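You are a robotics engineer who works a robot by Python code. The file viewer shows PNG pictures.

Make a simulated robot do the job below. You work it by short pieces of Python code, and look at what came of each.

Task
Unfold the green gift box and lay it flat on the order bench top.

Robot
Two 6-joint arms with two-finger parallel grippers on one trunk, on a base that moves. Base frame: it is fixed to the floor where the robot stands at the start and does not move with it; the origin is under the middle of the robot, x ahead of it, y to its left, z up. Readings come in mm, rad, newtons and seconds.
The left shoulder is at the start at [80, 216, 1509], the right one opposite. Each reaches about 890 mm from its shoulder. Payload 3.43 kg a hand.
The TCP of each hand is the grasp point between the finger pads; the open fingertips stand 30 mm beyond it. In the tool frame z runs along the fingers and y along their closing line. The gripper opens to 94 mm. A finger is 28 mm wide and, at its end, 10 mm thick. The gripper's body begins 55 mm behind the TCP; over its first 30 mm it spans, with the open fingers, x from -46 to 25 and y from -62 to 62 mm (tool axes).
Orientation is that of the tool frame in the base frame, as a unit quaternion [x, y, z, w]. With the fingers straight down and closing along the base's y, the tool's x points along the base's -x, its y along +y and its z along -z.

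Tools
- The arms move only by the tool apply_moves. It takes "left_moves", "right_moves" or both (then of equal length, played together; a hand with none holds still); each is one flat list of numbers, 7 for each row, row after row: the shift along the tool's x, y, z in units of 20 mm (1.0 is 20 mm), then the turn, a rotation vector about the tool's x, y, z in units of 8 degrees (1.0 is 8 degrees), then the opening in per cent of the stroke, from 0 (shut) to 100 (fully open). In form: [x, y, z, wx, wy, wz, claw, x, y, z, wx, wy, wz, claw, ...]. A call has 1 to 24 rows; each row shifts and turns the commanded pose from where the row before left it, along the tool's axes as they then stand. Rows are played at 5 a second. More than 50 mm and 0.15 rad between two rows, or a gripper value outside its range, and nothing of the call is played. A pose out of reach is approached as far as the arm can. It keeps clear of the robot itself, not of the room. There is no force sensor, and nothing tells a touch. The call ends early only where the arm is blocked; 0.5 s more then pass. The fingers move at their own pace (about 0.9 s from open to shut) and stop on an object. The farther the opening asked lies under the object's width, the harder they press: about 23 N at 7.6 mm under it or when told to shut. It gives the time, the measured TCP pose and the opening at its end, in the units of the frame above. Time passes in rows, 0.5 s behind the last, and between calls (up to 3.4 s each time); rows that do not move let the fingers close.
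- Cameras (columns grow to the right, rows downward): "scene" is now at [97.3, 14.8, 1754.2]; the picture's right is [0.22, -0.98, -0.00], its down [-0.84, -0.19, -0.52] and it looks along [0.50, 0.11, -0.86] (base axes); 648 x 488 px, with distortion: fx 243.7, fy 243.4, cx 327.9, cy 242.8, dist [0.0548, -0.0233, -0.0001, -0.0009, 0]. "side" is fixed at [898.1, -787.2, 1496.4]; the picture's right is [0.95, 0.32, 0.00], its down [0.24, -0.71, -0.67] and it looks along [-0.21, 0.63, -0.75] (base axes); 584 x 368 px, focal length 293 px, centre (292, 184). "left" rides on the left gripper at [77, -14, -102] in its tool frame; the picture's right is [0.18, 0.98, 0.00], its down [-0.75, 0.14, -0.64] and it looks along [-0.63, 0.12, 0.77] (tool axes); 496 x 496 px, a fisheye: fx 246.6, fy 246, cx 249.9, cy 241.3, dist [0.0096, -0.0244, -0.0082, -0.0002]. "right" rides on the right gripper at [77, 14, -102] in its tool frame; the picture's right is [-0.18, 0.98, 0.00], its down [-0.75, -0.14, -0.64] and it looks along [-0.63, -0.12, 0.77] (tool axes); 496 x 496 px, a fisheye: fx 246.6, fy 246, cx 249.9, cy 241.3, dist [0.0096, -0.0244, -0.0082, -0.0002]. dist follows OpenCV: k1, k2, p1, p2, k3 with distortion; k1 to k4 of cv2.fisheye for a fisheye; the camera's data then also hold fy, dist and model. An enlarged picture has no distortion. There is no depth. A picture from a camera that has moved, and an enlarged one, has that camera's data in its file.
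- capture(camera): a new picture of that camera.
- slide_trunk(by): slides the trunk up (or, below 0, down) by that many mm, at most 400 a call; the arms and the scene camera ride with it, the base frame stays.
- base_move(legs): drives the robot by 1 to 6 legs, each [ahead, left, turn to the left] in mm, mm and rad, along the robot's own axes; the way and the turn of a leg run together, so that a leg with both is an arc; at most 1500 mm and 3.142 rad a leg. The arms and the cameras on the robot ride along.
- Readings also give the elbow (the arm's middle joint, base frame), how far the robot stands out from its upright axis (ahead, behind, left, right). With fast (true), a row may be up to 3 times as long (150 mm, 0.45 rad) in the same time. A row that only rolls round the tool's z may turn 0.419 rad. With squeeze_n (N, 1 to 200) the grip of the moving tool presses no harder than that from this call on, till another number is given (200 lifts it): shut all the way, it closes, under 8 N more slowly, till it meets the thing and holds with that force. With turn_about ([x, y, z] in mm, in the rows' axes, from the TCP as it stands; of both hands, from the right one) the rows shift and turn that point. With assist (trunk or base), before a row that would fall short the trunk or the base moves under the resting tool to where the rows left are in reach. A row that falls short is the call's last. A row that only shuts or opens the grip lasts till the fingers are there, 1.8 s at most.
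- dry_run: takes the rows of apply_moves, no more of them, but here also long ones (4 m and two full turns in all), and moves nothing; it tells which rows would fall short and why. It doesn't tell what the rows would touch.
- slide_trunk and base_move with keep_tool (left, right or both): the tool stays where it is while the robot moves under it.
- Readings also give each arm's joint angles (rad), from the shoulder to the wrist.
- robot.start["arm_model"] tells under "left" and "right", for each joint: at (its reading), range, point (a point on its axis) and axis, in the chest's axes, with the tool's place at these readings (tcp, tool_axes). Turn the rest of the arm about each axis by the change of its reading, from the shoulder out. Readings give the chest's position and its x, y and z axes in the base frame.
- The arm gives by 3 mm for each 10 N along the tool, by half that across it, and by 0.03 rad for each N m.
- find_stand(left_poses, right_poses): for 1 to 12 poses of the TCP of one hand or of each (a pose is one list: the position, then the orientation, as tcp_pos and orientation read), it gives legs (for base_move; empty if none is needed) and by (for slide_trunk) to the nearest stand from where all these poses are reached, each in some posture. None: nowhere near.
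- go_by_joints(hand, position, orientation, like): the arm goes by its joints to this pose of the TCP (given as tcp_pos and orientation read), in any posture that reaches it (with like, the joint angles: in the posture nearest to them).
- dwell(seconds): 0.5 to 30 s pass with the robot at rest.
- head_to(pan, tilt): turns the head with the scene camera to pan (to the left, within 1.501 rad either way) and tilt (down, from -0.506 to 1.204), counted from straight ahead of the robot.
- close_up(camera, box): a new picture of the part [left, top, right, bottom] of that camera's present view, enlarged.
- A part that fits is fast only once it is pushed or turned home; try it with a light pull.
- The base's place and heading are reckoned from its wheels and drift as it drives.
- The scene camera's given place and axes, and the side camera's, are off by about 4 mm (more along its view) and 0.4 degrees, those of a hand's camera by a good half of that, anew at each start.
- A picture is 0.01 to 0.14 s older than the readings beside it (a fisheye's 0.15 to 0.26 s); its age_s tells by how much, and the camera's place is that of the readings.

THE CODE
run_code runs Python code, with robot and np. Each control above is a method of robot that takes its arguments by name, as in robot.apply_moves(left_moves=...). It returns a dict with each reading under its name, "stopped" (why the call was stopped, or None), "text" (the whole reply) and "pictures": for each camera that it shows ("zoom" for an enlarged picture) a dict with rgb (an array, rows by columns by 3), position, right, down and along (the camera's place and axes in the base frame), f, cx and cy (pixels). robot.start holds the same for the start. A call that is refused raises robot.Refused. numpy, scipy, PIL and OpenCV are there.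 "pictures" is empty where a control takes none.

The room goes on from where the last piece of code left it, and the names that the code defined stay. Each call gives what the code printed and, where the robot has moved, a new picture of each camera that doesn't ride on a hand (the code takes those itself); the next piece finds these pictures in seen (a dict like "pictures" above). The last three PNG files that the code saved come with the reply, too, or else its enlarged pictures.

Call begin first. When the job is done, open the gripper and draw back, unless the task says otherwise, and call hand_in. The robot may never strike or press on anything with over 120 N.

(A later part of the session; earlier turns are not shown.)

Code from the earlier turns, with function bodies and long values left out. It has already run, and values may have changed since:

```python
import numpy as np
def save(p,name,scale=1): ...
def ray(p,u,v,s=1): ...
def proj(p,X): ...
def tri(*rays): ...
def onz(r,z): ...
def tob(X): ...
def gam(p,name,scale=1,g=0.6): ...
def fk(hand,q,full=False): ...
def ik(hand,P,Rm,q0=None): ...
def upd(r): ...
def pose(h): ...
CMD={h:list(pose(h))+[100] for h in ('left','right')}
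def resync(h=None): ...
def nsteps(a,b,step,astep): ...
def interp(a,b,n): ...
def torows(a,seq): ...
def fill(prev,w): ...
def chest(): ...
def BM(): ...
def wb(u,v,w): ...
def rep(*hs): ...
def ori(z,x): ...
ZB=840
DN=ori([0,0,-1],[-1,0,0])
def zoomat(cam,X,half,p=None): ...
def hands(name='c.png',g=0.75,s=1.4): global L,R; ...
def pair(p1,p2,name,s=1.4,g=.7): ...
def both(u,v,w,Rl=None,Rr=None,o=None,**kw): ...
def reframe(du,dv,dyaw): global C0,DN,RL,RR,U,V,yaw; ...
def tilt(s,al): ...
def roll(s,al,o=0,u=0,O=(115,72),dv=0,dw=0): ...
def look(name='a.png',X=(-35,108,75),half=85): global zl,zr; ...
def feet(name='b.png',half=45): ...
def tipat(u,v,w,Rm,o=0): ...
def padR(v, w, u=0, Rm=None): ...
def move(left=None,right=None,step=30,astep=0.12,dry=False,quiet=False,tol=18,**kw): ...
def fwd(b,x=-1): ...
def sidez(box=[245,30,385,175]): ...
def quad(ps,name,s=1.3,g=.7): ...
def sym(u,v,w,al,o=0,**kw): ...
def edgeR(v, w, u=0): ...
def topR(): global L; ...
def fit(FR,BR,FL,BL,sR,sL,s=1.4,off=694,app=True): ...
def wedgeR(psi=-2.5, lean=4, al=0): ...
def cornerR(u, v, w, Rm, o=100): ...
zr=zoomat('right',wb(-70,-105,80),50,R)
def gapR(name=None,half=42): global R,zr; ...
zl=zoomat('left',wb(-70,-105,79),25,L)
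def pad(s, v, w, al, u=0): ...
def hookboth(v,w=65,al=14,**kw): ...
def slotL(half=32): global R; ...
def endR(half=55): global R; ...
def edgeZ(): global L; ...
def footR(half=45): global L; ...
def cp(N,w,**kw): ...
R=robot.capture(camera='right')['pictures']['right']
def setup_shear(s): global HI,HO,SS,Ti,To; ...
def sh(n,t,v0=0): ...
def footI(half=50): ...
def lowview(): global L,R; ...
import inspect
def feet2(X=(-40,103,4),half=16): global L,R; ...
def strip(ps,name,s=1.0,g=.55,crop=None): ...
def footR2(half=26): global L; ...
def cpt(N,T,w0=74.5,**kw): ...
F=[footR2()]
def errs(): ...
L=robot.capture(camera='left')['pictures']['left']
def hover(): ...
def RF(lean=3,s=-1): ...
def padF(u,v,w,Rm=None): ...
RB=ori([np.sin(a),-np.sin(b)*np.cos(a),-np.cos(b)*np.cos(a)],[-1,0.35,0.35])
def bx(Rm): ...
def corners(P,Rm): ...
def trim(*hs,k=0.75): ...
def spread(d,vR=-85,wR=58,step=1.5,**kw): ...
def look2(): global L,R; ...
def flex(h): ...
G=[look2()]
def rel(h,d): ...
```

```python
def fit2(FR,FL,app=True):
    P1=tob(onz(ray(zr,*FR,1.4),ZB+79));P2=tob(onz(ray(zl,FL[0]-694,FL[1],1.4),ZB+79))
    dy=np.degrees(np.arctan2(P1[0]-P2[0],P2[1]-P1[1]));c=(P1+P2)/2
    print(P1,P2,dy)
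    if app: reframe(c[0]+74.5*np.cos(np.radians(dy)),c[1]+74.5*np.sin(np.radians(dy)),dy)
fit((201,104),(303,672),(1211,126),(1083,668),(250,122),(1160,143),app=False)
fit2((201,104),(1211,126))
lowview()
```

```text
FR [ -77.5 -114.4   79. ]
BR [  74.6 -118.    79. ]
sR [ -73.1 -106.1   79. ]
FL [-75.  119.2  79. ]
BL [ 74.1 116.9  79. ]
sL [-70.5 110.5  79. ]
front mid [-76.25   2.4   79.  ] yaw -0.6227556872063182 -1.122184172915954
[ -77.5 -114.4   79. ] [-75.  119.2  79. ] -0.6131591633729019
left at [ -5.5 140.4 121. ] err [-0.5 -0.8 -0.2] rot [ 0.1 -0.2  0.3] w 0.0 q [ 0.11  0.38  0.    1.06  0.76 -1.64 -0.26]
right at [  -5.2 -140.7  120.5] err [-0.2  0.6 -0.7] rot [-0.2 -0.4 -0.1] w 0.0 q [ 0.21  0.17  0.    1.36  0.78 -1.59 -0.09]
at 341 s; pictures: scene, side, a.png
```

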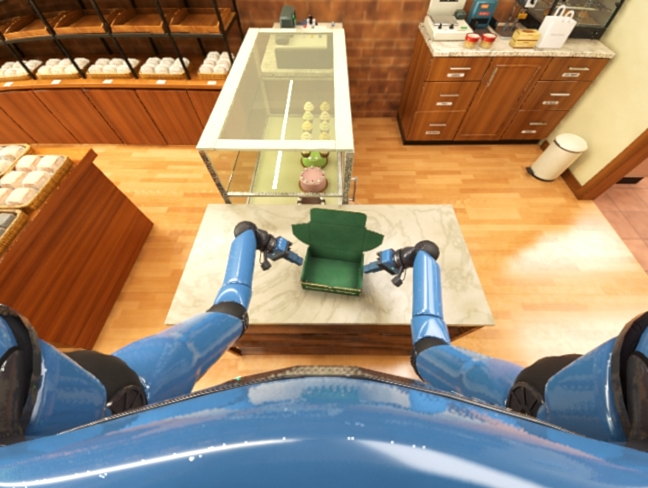

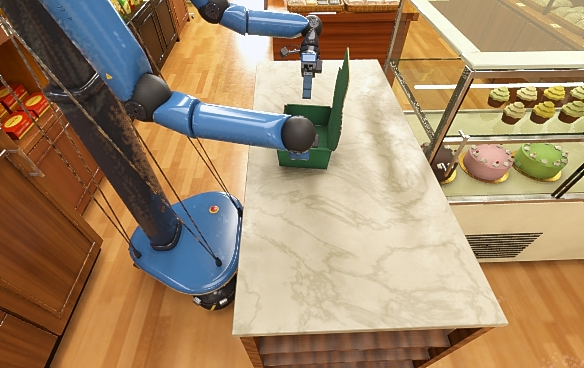

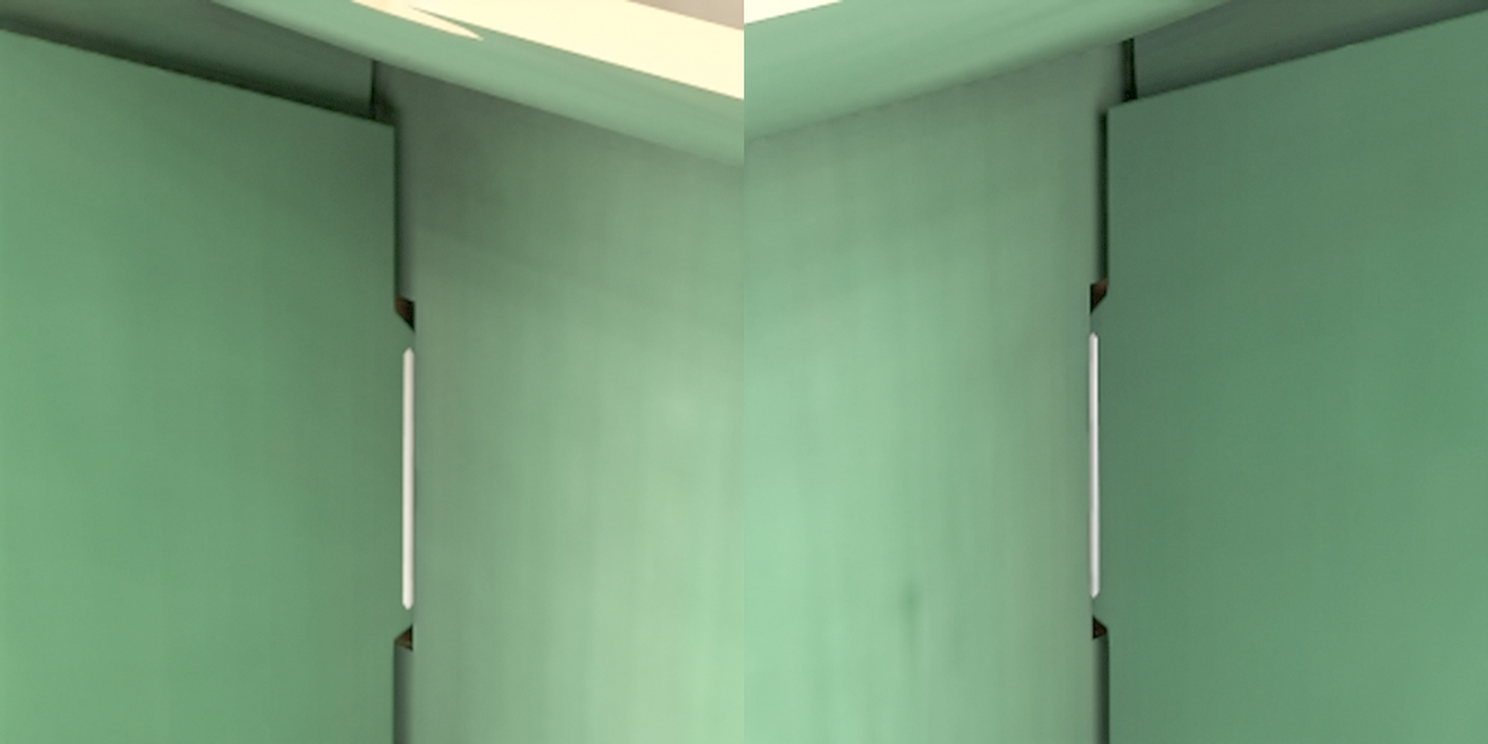

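```python
import cv2
def rect(p,ln=520,wd=70,Lmm=19.0):
    im=p['rgb'].astype(float);m=(im[...,0]>120)&(im[...,2]>100)&(im[...,0]>0.85*im[...,1])
    n,lab,st,ce=cv2.connectedComponentsWithStats(m.astype(np.uint8))
    best=None
    for i in range(1,n):
        if st[i,4]<150: continue
        ys,xs=np.nonzero(lab==i);X=np.stack([xs,ys],1).astype(float);c=X.mean(0)
        w_,v_=np.linalg.eigh(np.cov((X-c).T))
        if w_[0]<20 and (best is None or w_[1]>best[0]): best=(w_[1],c,v_[:,1],X)
    _,c,d,X=best
    d=d*np.sign(d[1]);nn=np.array([d[1],-d[0]]);t=(X-c)@d;Lp=t.max()-t.min()
    s=Lp/Lmm  # px per mm (along)
    a=np.linspace(-16,16,ln);b=np.linspace(-3,3,wd*3)
    mx=(c[0]+s*(a[:,None]*d[0]+b[None]*nn[0])).astype(np.float32);my=(c[1]+s*(a[:,None]*d[1]+b[None]*nn[1])).astype(np.float32)
    return cv2.remap(p['rgb'],mx,my,cv2.INTER_CUBIC)
ims=[rect(g[0]) for g in G]+[rect(f) for f in F]
gam({'rgb':np.hstack(ims)},'a.png',0.9,.55)
```

```text
at 341 s; pictures: a.png
```

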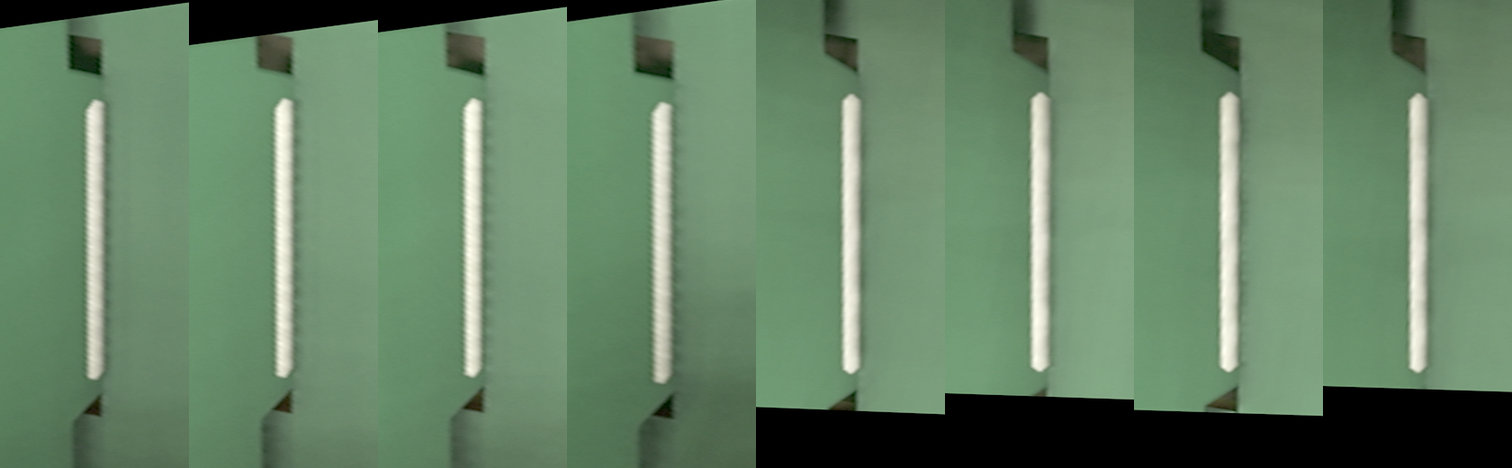

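```python
def corners2(half=16):
    global L,R
    L=robot.capture(camera='left')['pictures']['left'];R=robot.capture(camera='right')['pictures']['right']
    return zoomat('right',wb(-72,-110,76),half,R),zoomat('left',wb(-72,110,76),half,L)
move(left=[(wb(-5,124,125),DN,0)],right=[(wb(-5,-124,125),DN,0)],quiet=True)
print(tob(robot.capture(camera='right')['pictures']['right']['position']))
```

```text
[ -80.6 -110.2  227.8]
at 343 s; pictures: scene, side
```

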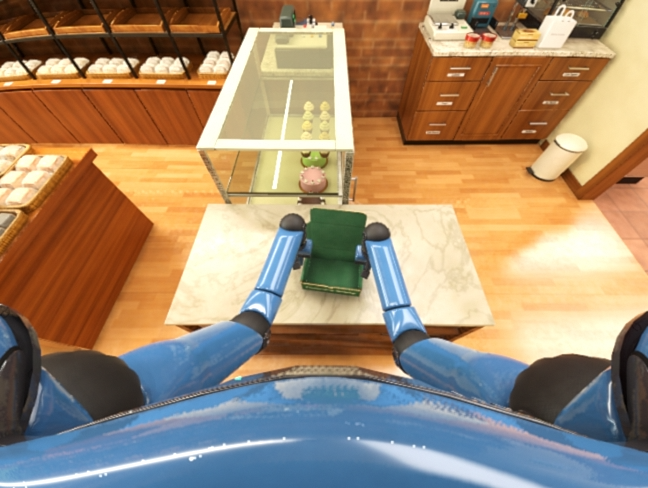

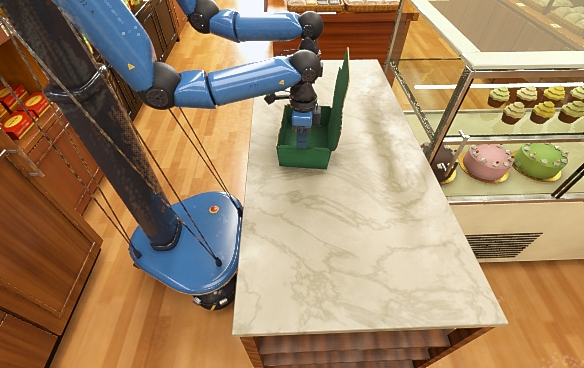

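```python
move(left=[(wb(0,124,125),DN,100)],right=[(wb(0,-124,125),DN,100)],quiet=True)
move(left=[(wb(0,124,65),DN,100)],right=[(wb(0,-124,65),DN,100)],quiet=True)
c1=corners2(22)
move(left=[(wb(-35,124,62),fwd(30),100)],right=[(wb(-35,-124,62),fwd(30),100)],quiet=True)
c2=corners2(22)
pair(*c1,'a.png',1.5,.65);pair(*c2,'b.png',1.5,.65)
for p in c1+c2: print(tob(p['position']),p['f'])
```

```text
[ -75.6 -110.5  166.7] 1671.4
[-76.5 108.7 165.3] 1708.8
[-151.8 -109.7  113.2] 1850.3
[-152.4  106.8  110.8] 1850.3
at 348 s; pictures: scene, side, a.png, b.png
```

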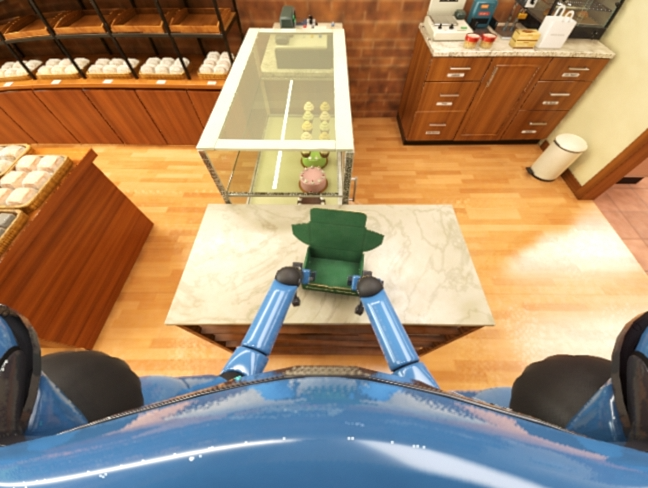

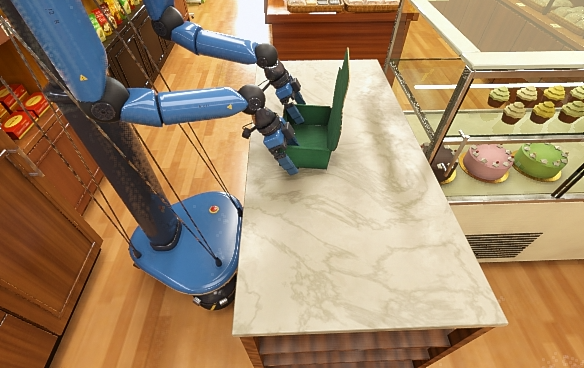

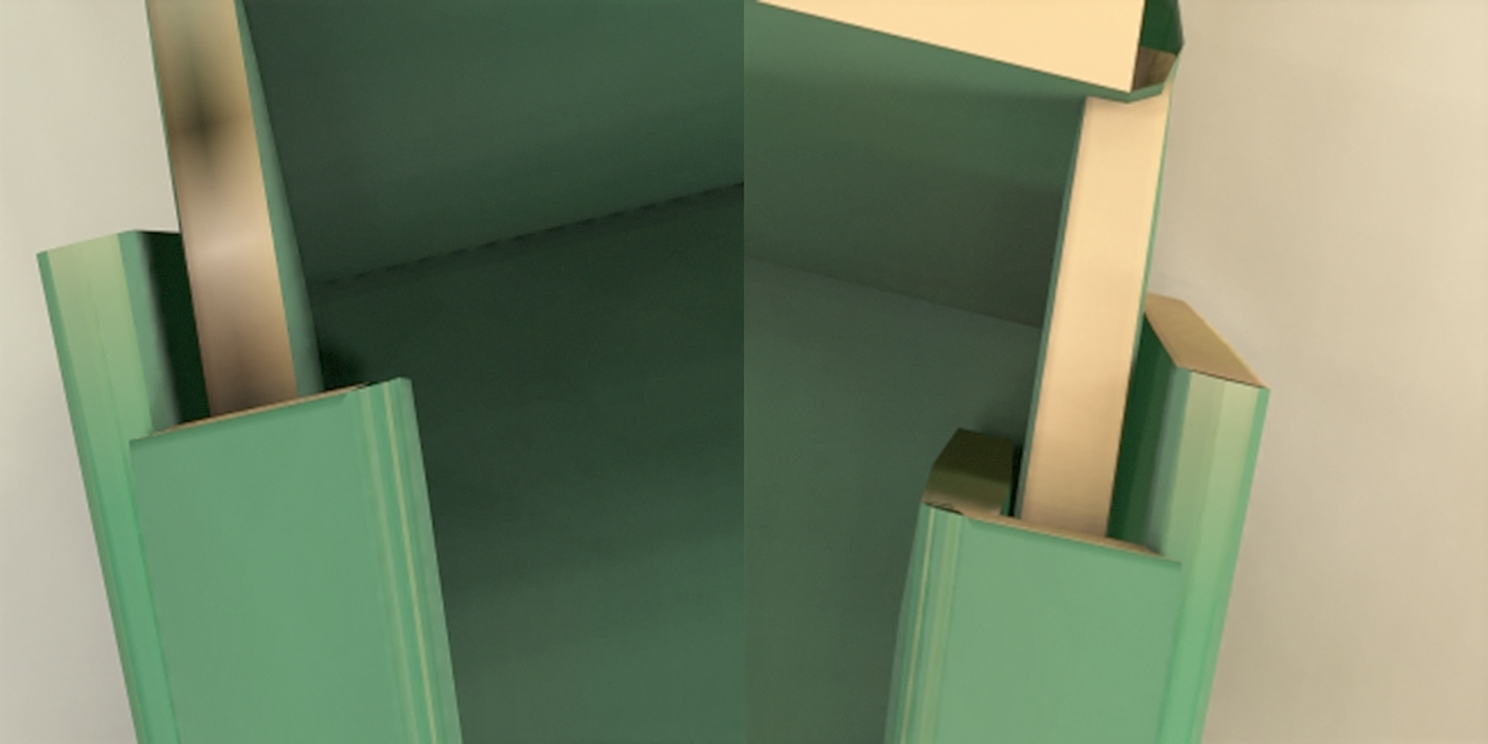

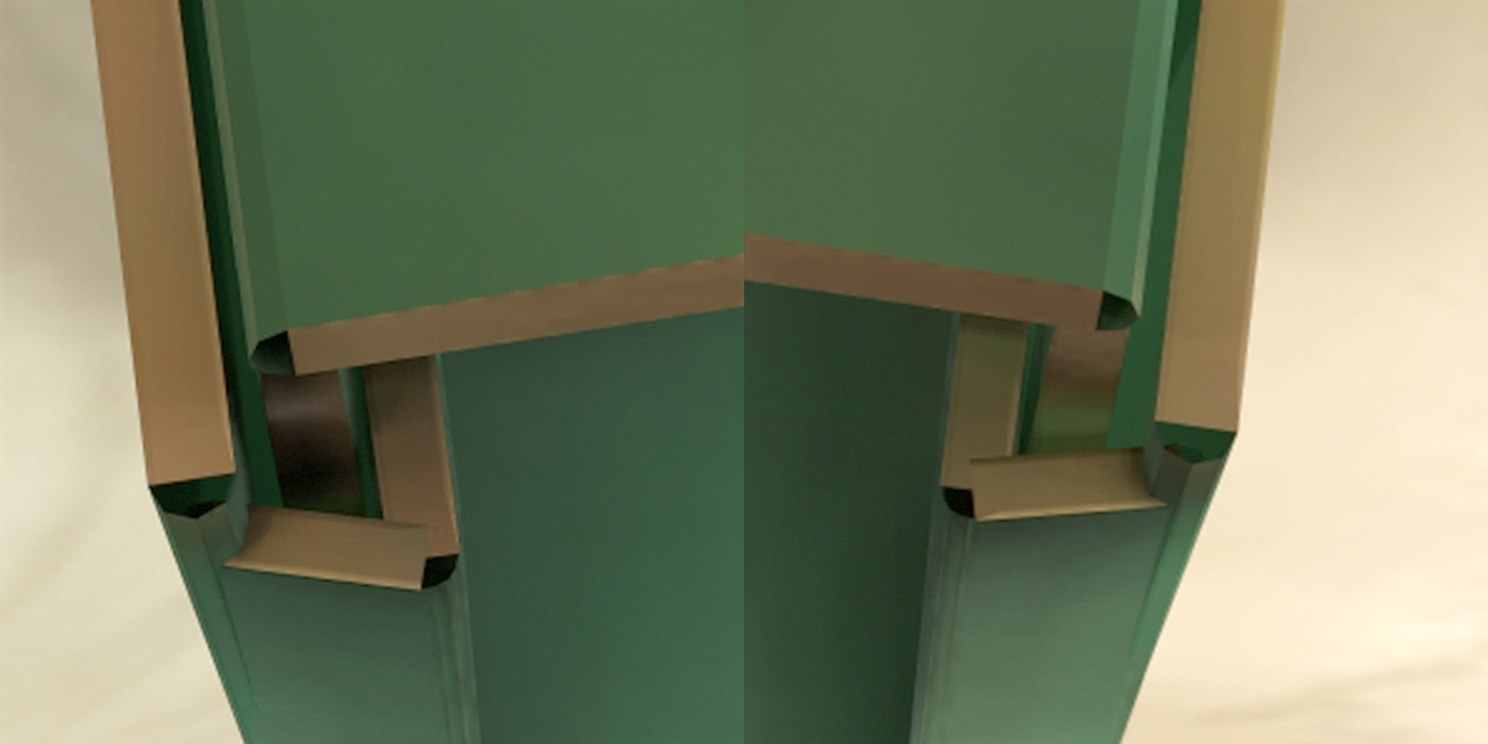

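```python
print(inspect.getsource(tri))
def T2(i,a,b):
    off=744 if i else 0
    return tri([ray(c1[i],a[0]-off,a[1],1.5),ray(c2[i],b[0]-off,b[1],1.5)]) 
try:
    for n,i,a,b in [('R inner',0,(410,380),(458,553)),('R outer',0,(38,255),(150,487)),('R strip',0,(130,439),(225,567)),('L inner',1,(924,501),(943,486)),('L outer',1,(1271,389),(1238,432)),('L strip',1,(1183,562),(1163,505)),('L front',1,(1131,93),(1098,331))]:
        r=T2(i,a,b);print(n,tob(r[0]) if isinstance(r,tuple) else tob(r))
except Exception as e: print(e)
```

```text
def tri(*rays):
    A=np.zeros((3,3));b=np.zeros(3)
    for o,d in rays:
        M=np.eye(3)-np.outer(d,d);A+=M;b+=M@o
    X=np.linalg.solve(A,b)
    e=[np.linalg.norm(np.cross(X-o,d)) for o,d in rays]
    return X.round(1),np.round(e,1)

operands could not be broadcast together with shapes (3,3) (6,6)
at 348 s; pictures: none, as the robot has not moved
```

```python
for n,i,a,b in [('R inner',0,(410,380),(458,553)),('R outer',0,(38,255),(150,487)),('R strip',0,(130,439),(225,567)),('L inner',1,(924,501),(943,486)),('L outer',1,(1271,389),(1238,432)),('L strip',1,(1183,562),(1163,505)),('L front',1,(1131,93),(1098,331))]:
    off=744 if i else 0
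    r=tri(ray(c1[i],a[0]-off,a[1],1.5),ray(c2[i],b[0]-off,b[1],1.5));print(n,tob(r[0]),r[1])
def RS(s,al=0):
    # inner hand for wall s: fingers down, camera on the side away from the wall; al>0 leans the hand toward the wall
    a=np.radians(al);return ori([0,-s*np.sin(a),-np.cos(a)],[0,-s,0])
To=tilt(-1,65);Ti=RS(-1,2)
def inn(v,w,u=0,s=-1):
    # the -x side face of the shut fingers, tip edge at (u,v,w)
    return (wb(u,v,w)-30*Ti[:,2]+14*Ti[:,0],Ti,0)
print(move(left=[(wb(-20,124,135),DN,100),(wb(-20,40,135),Ti,0),inn(-92,100),inn(-97,62)],right=[(wb(-20,-124,135),DN,100),tipat(-5,-165,105,tilt(-1,45)),tipat(0,-150,92,To),tipat(0,-123,80,To)],dry=True))
```

```text
R inner [ -72.6 -108.5   82.4] [0.4 0.4]
R outer [ -76.8 -117.5   80.6] [0.7 0.7]
R strip [ -72.6 -115.9   81.8] [0.7 0.7]
L inner [-69.  105.2  79.3] [0.1 0.1]
L outer [-73.1 114.1  77.7] [0.2 0.2]
L strip [-68.8 112.4  78.9] [0.3 0.3]
L front [-78.3 109.1  77.4] [0.1 0.1]
left 26 rows; worst 0.0 at 22 [ -4.  -55.2 131.4] [-0.6   0.5   0.    1.09 -0.03 -1.61 -1.1 ] qend [-0.64  0.6   0.    0.8  -0.03 -1.41 -1.05] maxjump 0.18
right 26 rows; worst 0.0 at 21 [  -2.  -180.8  113.3] [ 0.36  0.24  0.    1.13  0.96 -1.65 -0.3 ] qend [ 0.32  0.31  0.    0.88  1.1  -1.57 -0.43] maxjump 0.17
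True
at 348 s; pictures: none, as the robot has not moved
```

```python
reframe(1.5,-1.2,-0.7)
move(left=[(wb(-40,124,125),fwd(30),100),(wb(-20,124,135),DN,0)],right=[(wb(-40,-124,125),fwd(30),100),(wb(-20,-124,135),DN,0)],quiet=True)
move(left=[(wb(-20,40,135),Ti,0),inn(-85,100)],right=[tipat(-5,-165,105,tilt(-1,45)),tipat(0,-150,92,To)])
trim('left','right')
move(left=[inn(-100,62)],right=[tipat(0,-122,82,To)],step=10)
def lookS(half=40):
    global L,R
    L=robot.capture(camera='left')['pictures']['left'];R=robot.capture(camera='right')['pictures']['right']
    return zoomat('left',wb(-41,-105,4),22,L),zoomat('right',wb(-12,-112,78),half,R)
a_,b_=lookS();pair(b_,a_,'a.png',1.4,.6);hands()
```

```text
left at [  1.3 -72.9 131. ] err [ 1.5 -0.9  0.5] rot [ 0.  -0.2  0.3] w 0.3 q [-0.62  0.54  0.    1.01 -0.03 -1.57 -1.07]
right at [   3.  -177.7  103.7] err [ 2.7 -0.5 -1. ] rot [-0.1  0.2  0. ] w 0.0 q [ 0.38  0.31  0.    0.91  1.07 -1.64 -0.43]
left at [  0.9 -86.7  92.1] err [ 1.   0.4 -0.4] rot [ 0.  -0.2  0.3] w 0.3 q [-0.65  0.61  0.    0.78 -0.03 -1.4  -1.04]
right at [  -0.  -148.7   94.9] err [-0.4  0.5  0.2] rot [-0.1  0.2  0.1] w 0.0 q [ 0.32  0.3   0.    0.9   1.09 -1.58 -0.42]
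at 357 s; pictures: scene, side, a.png, c.png
```

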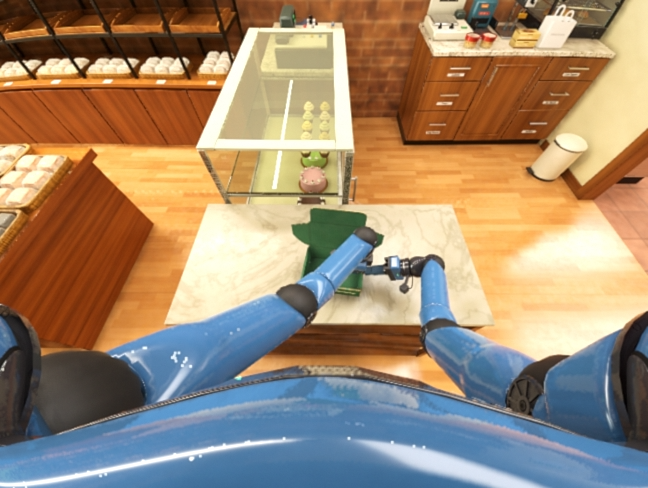

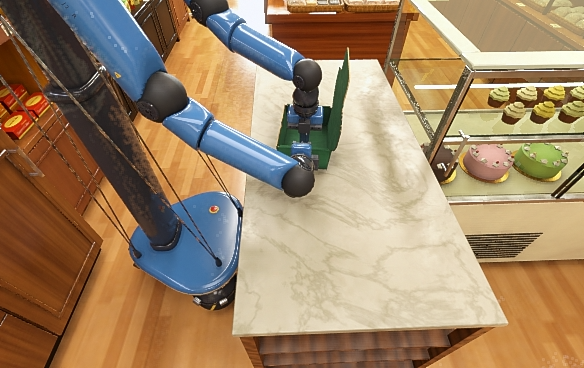

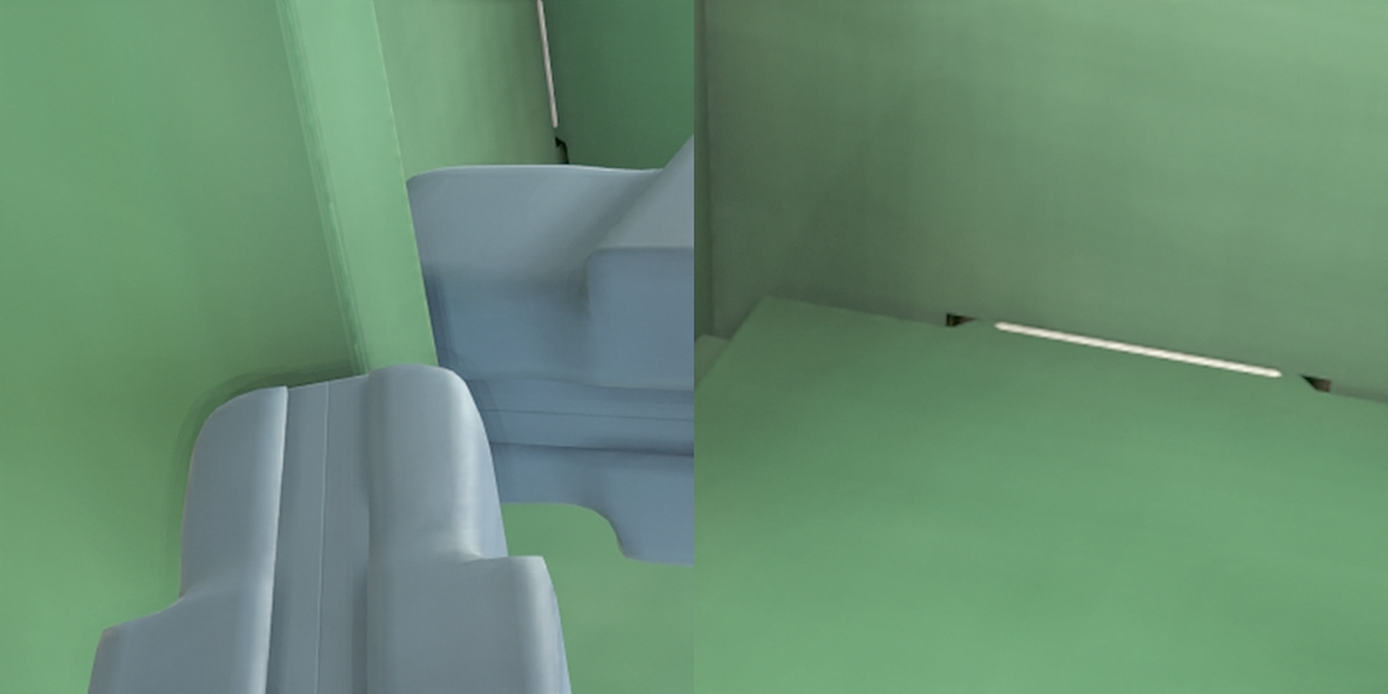

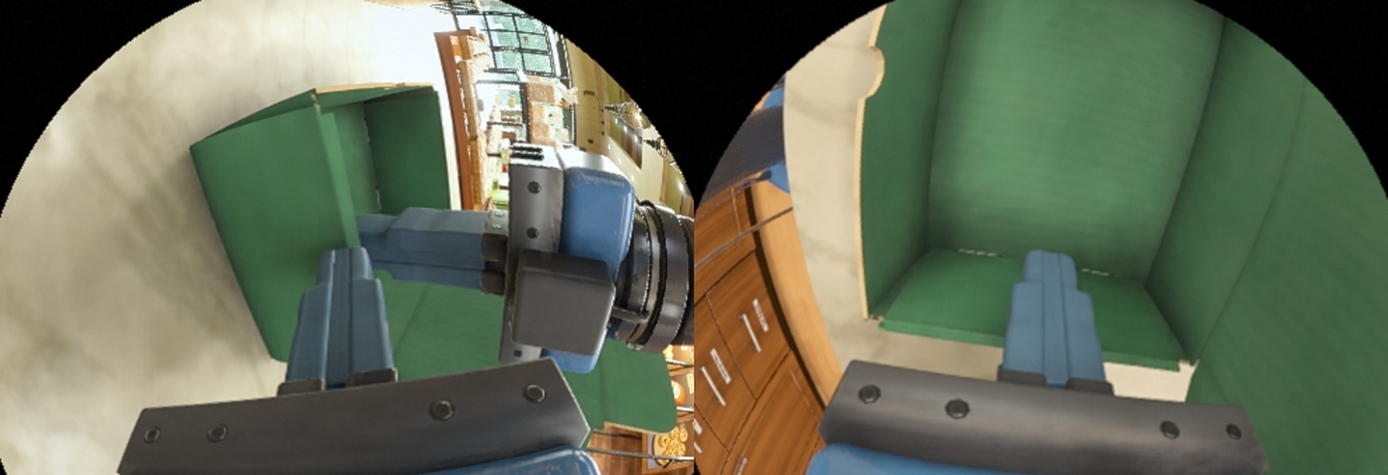

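```python
def S(N,up,dn,bias=0,step=1.5,**kw):
    move(left=[inn(-106.3-0.3*N-bias,60+up)],right=[tipat(0,-116.3+0.3*N-bias,82.5-0.3*dn,To)],step=step,tol=35,**kw)
S(0,0,0,step=2);H=[lookS()]
S(15,0,0);S(25,0,15,quiet=True);S(38,0,20,1.5);H.append(lookS())
S(38,6,34,2);H.append(lookS())
strip([h[0] for h in H],'a.png');strip([h[1] for h in H],'b.png',g=.7)
```

```text
left at [  0.9 -93.9  90.3] err [ 1.1 -0.6 -0.2] rot [ 0.1 -0.2  0.3] w 0.3 q [-0.66  0.62  0.    0.74 -0.03 -1.38 -1.03]
right at [  -0.8 -142.9   95.4] err [-1.1  0.6  0.2] rot [-0.1  0.1  0.1] w 0.0 q [ 0.31  0.29  0.    0.91  1.1  -1.57 -0.41]
left at [  0.  -94.7  89. ] err [ 0.2  3.2 -1.5] rot [ 0.3 -0.3  0.3] w 0.3 q [-0.66  0.63  0.    0.72 -0.04 -1.37 -1.02]
right at [  -0.4 -141.1   96.3] err [-0.8 -2.2  1.1] rot [-0.4  0.1  0.1] w 0.0 q [ 0.3   0.29  0.    0.91  1.09 -1.57 -0.41]
left at [  0.  -96.2  90.2] err [ 0.2 10.1 -0.3] rot [ 0.9 -0.2  0.5] w 0.3 q [-0.66  0.65  0.    0.68 -0.04 -1.36 -1.01]
right at [  -0.4 -141.4   96. ] err [-0.7 -7.8  6.8] rot [-0.3 -0.3  0.1] w 0.0 q [ 0.3   0.3   0.    0.89  1.1  -1.57 -0.42]
left at [  0.5 -96.5  91.8] err [ 0.7 10.2 -4.7] rot [ 1.2 -0.4  0.7] w 0.3 q [-0.67  0.65  0.    0.7  -0.05 -1.37 -1.  ]
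right at [   0.2 -143.4   95.3] err [-0.1 -9.3 10.3] rot [ 0.8 -0.3  0.3] w 0.0 q [ 0.31  0.31  0.    0.86  1.11 -1.57 -0.44]
at 363 s; pictures: scene, side, a.png, b.png
```

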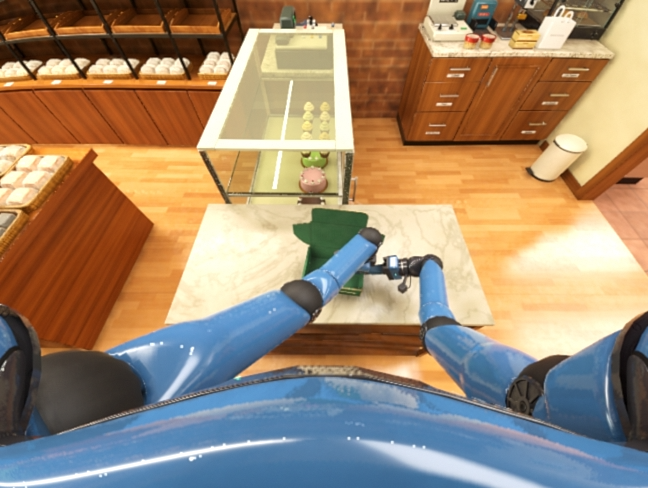

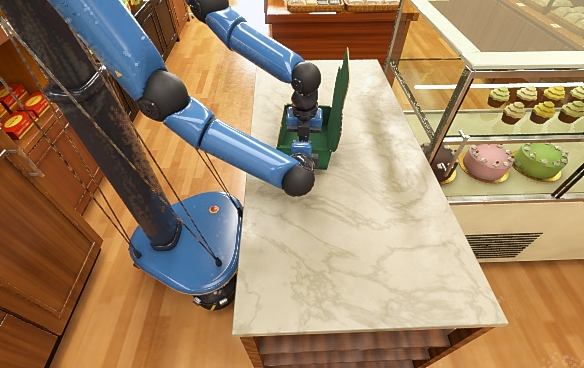

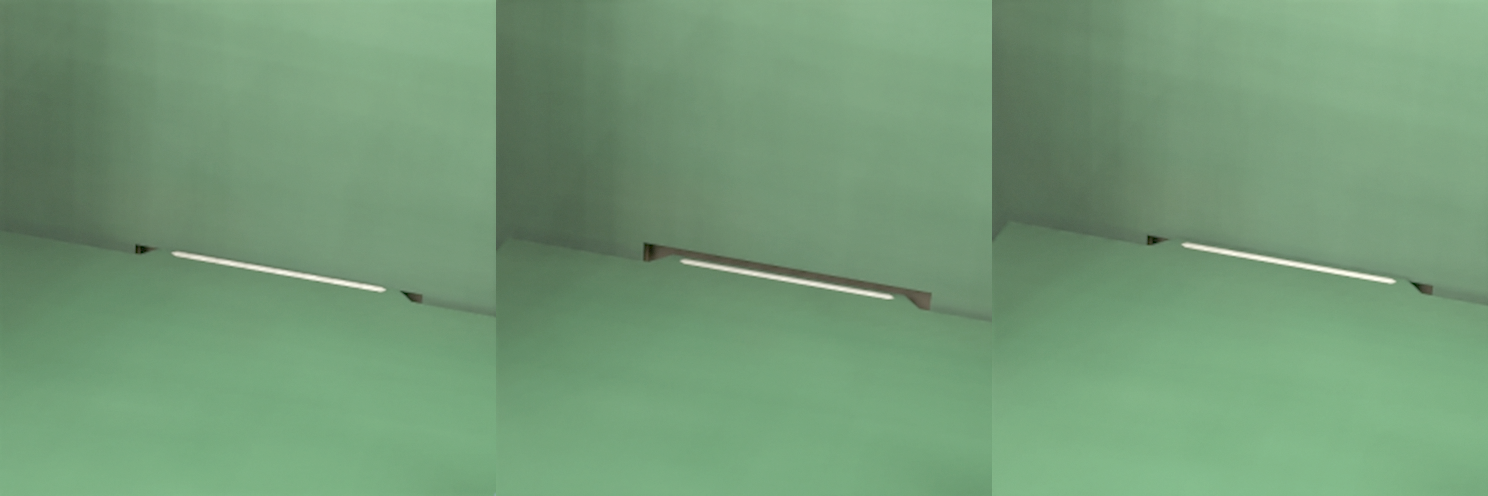

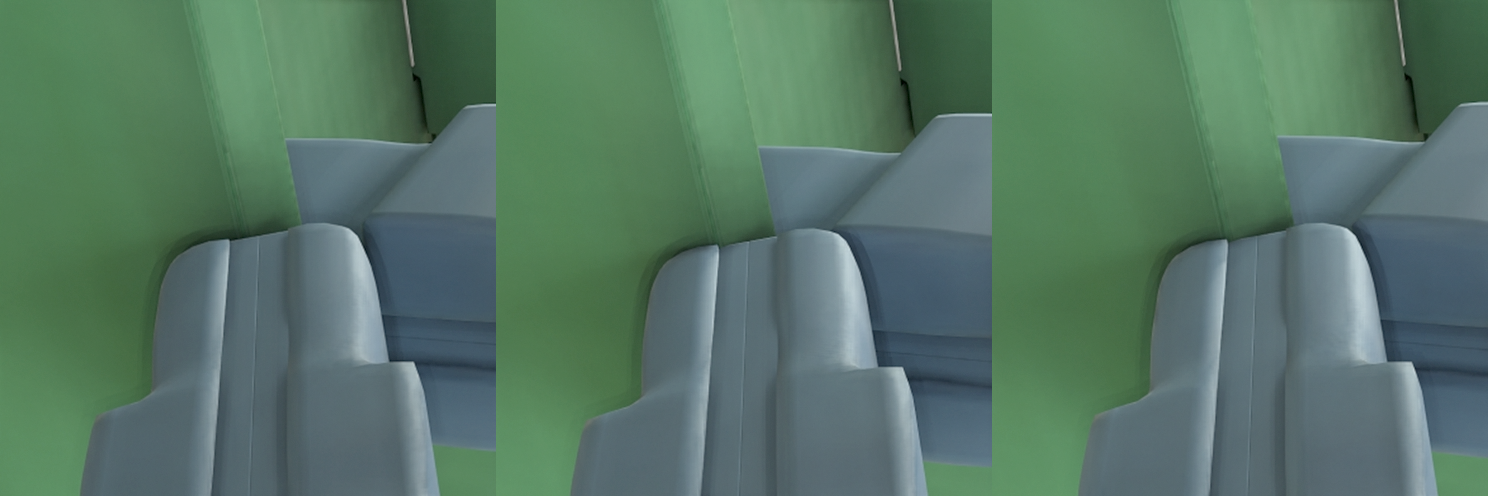

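```python
H=[]
for N,up,dn in [(40,10,42),(42,14,45),(42,18,45)]:
    S(N,up,dn,2);H.append(lookS())
strip([h[0] for h in H],'a.png');strip([h[1] for h in H],'b.png',g=.7)
```

```text
left at [ -2.1 -96.8  93.2] err [-1.9 10.6 -7.3] rot [ 1.5 -0.3  0.6] w 0.3 q [-0.67  0.64  0.    0.71 -0.06 -1.39 -1.  ]
right at [   0.4 -143.2   95. ] err [ 0.  -9.7 12.4] rot [ 1.  -0.3  0.3] w 0.0 q [ 0.31  0.32  0.    0.85  1.11 -1.57 -0.45]
left at [ -2.9 -96.9  97.2] err [-2.8 11.1 -7.3] rot [ 1.8 -0.2  0.7] w 0.3 q [-0.67  0.64  0.    0.73 -0.06 -1.4  -1.  ]
right at [  -0.2 -142.7   92.9] err [-0.5 -9.9 11.2] rot [ 1.  -0.3  0.4] w 0.0 q [ 0.31  0.32  0.    0.84  1.11 -1.57 -0.45]
left at [ -3.  -96.9 101. ] err [-2.8 11.1 -7.5] rot [ 2.  -0.   0.7] w 0.3 q [-0.68  0.63  0.    0.75 -0.06 -1.43 -1.  ]
right at [  -0.  -142.5   92.8] err [-0.3 -9.6 11.1] rot [ 1.  -0.3  0.5] w 0.0 q [ 0.31  0.32  0.    0.84  1.11 -1.57 -0.45]
at 365 s; pictures: scene, side, a.png, b.png
```

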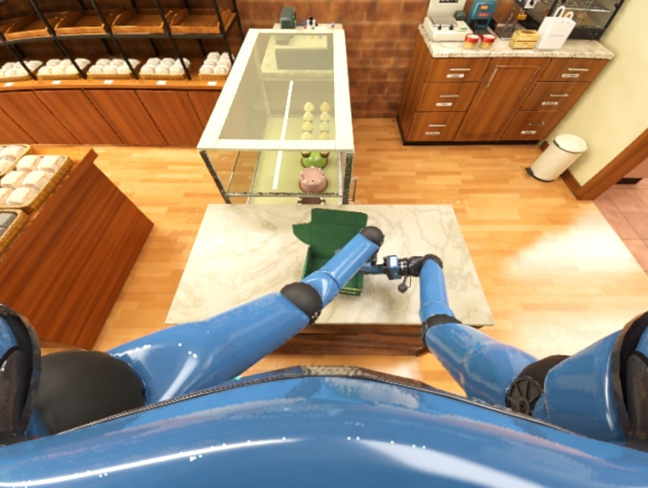

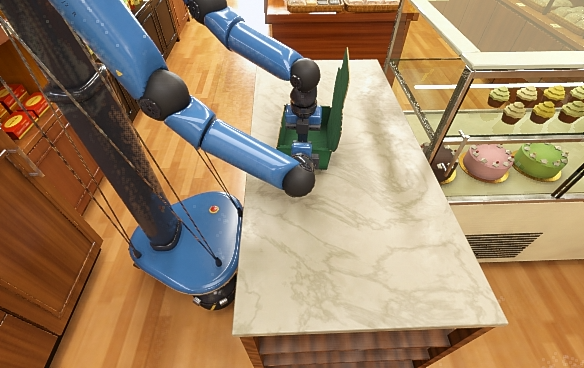

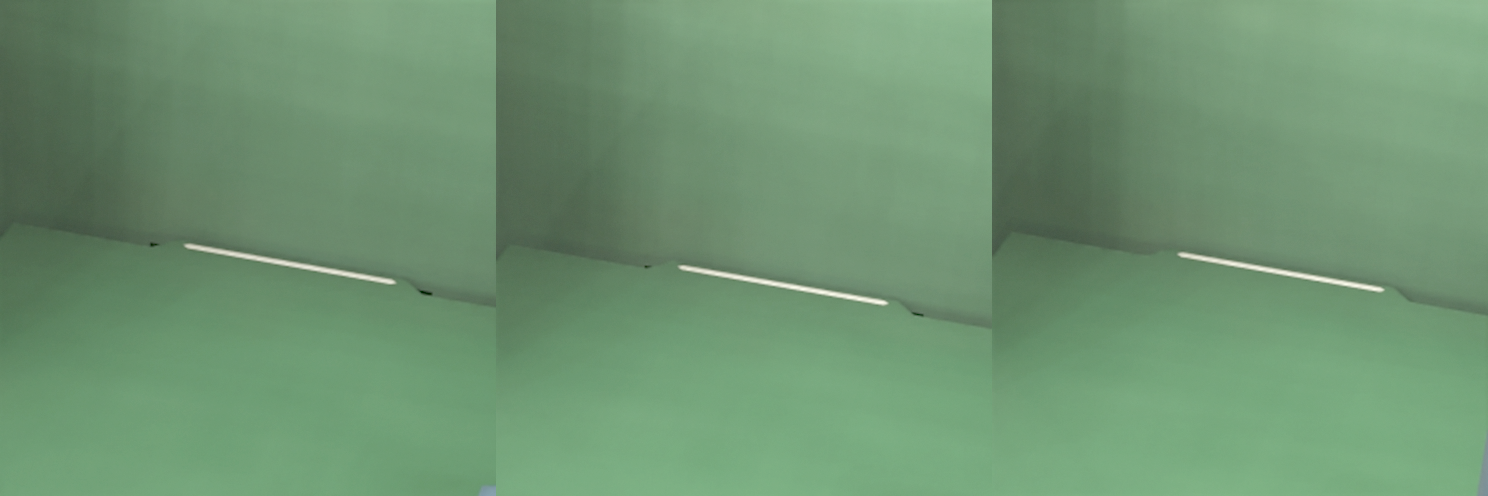

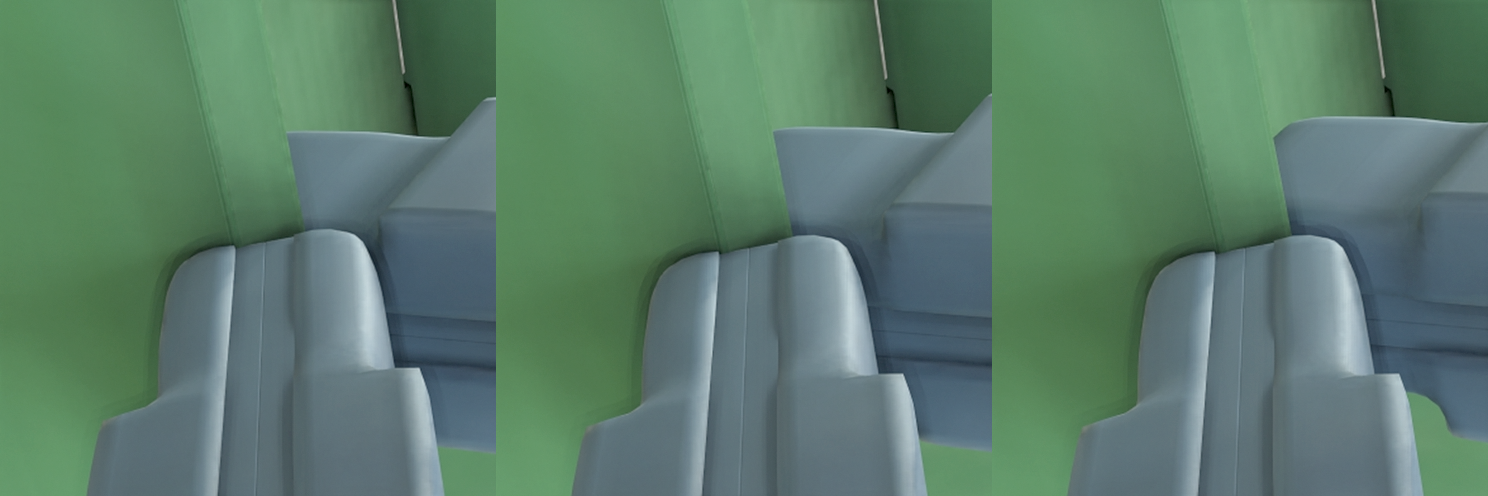

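```python
hands()
z=robot.close_up(camera='scene',box=[320,205,440,305])['pictures']['zoom'];gam(z,'a.png',1.5,.8)
gam(H[-1][0],'b.png',1.2,.55)
```

```text
at 365 s; pictures: c.png, a.png, b.png
```

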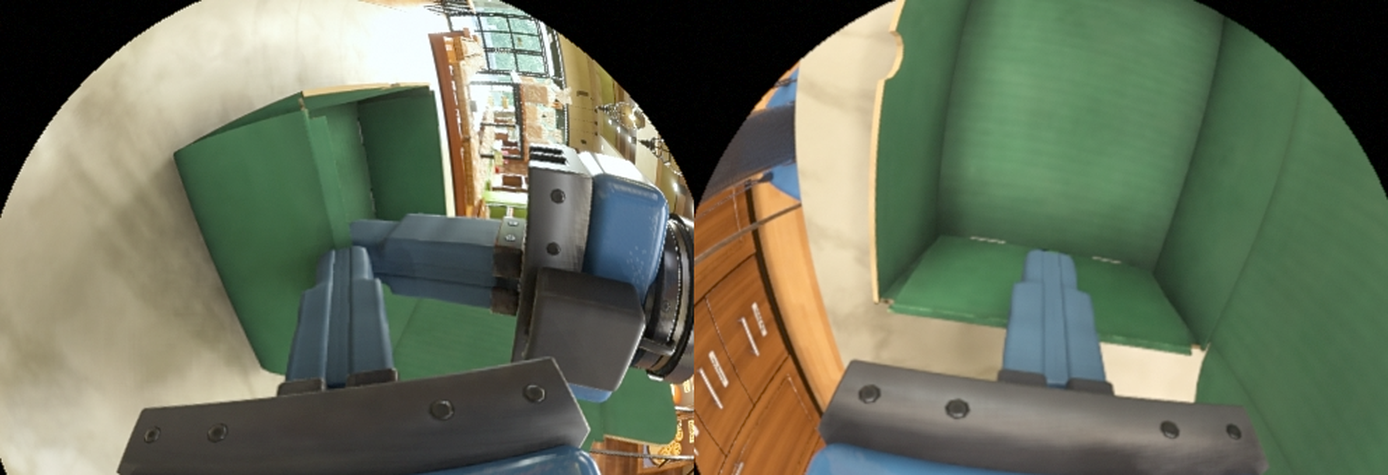

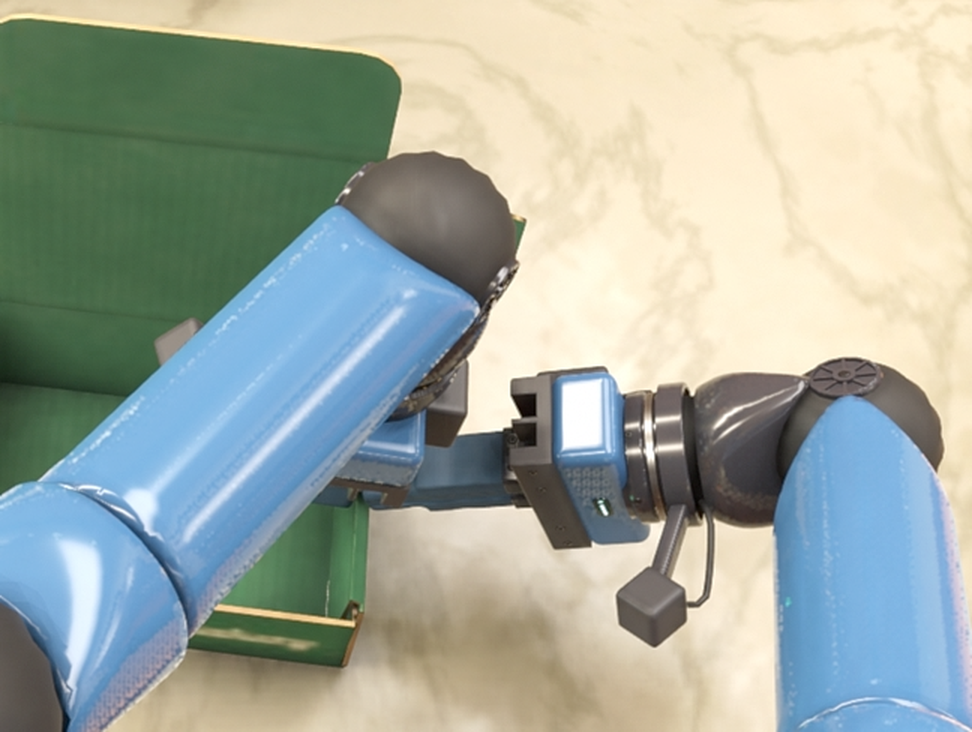

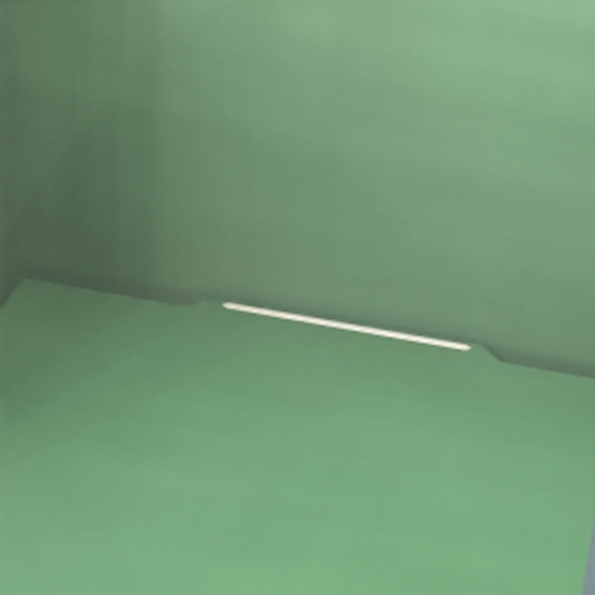

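```python
def inn2(v,w,al,u=0,s=-1,dep=12):
    Rm=RS(s,al);return (wb(u,v,w)-(30-dep)*Rm[:,2]+14*Rm[:,0],Rm,0)
H=[H[-1]]
move(left=[inn2(-120.5,90,6)],right=[tipat(0,-106.5,70,tilt(-1,68))],step=1.5,astep=0.02,tol=35);H.append(lookS())
move(left=[inn2(-119.5,90.5,10)],right=[tipat(0,-107.5,71,tilt(-1,72))],step=1.5,astep=0.02,tol=35);H.append(lookS())
strip([h[0] for h in H],'a.png');strip([h[1] for h in H],'b.png',g=.7);hands()
```

```text
left at [ -2.7 -98.6 101.9] err [-2.7  9.9 -7.5] rot [1.5 0.4 0.4] w 0.3 q [-0.7   0.68  0.    0.67 -0.11 -1.43 -0.99]
right at [  -0.2 -143.    92.3] err [-0.2 -8.7 11.1] rot [ 0.7 -0.1  0.5] w 0.0 q [ 0.32  0.34  0.    0.77  1.16 -1.57 -0.5 ]
left at [  -3.2 -100.2  104.9] err [-3.2  8.6 -5.8] rot [1.8 0.  0.4] w 0.3 q [-0.72  0.73  0.    0.57 -0.17 -1.42 -0.95]
right at [   0.7 -144.7   91.5] err [ 0.7 -8.6 11.2] rot [ 1.  -0.4  0.2] w 0.0 q [ 0.34  0.4   0.    0.6   1.22 -1.58 -0.6 ]
at 367 s; pictures: scene, side, a.png, b.png, c.png
```

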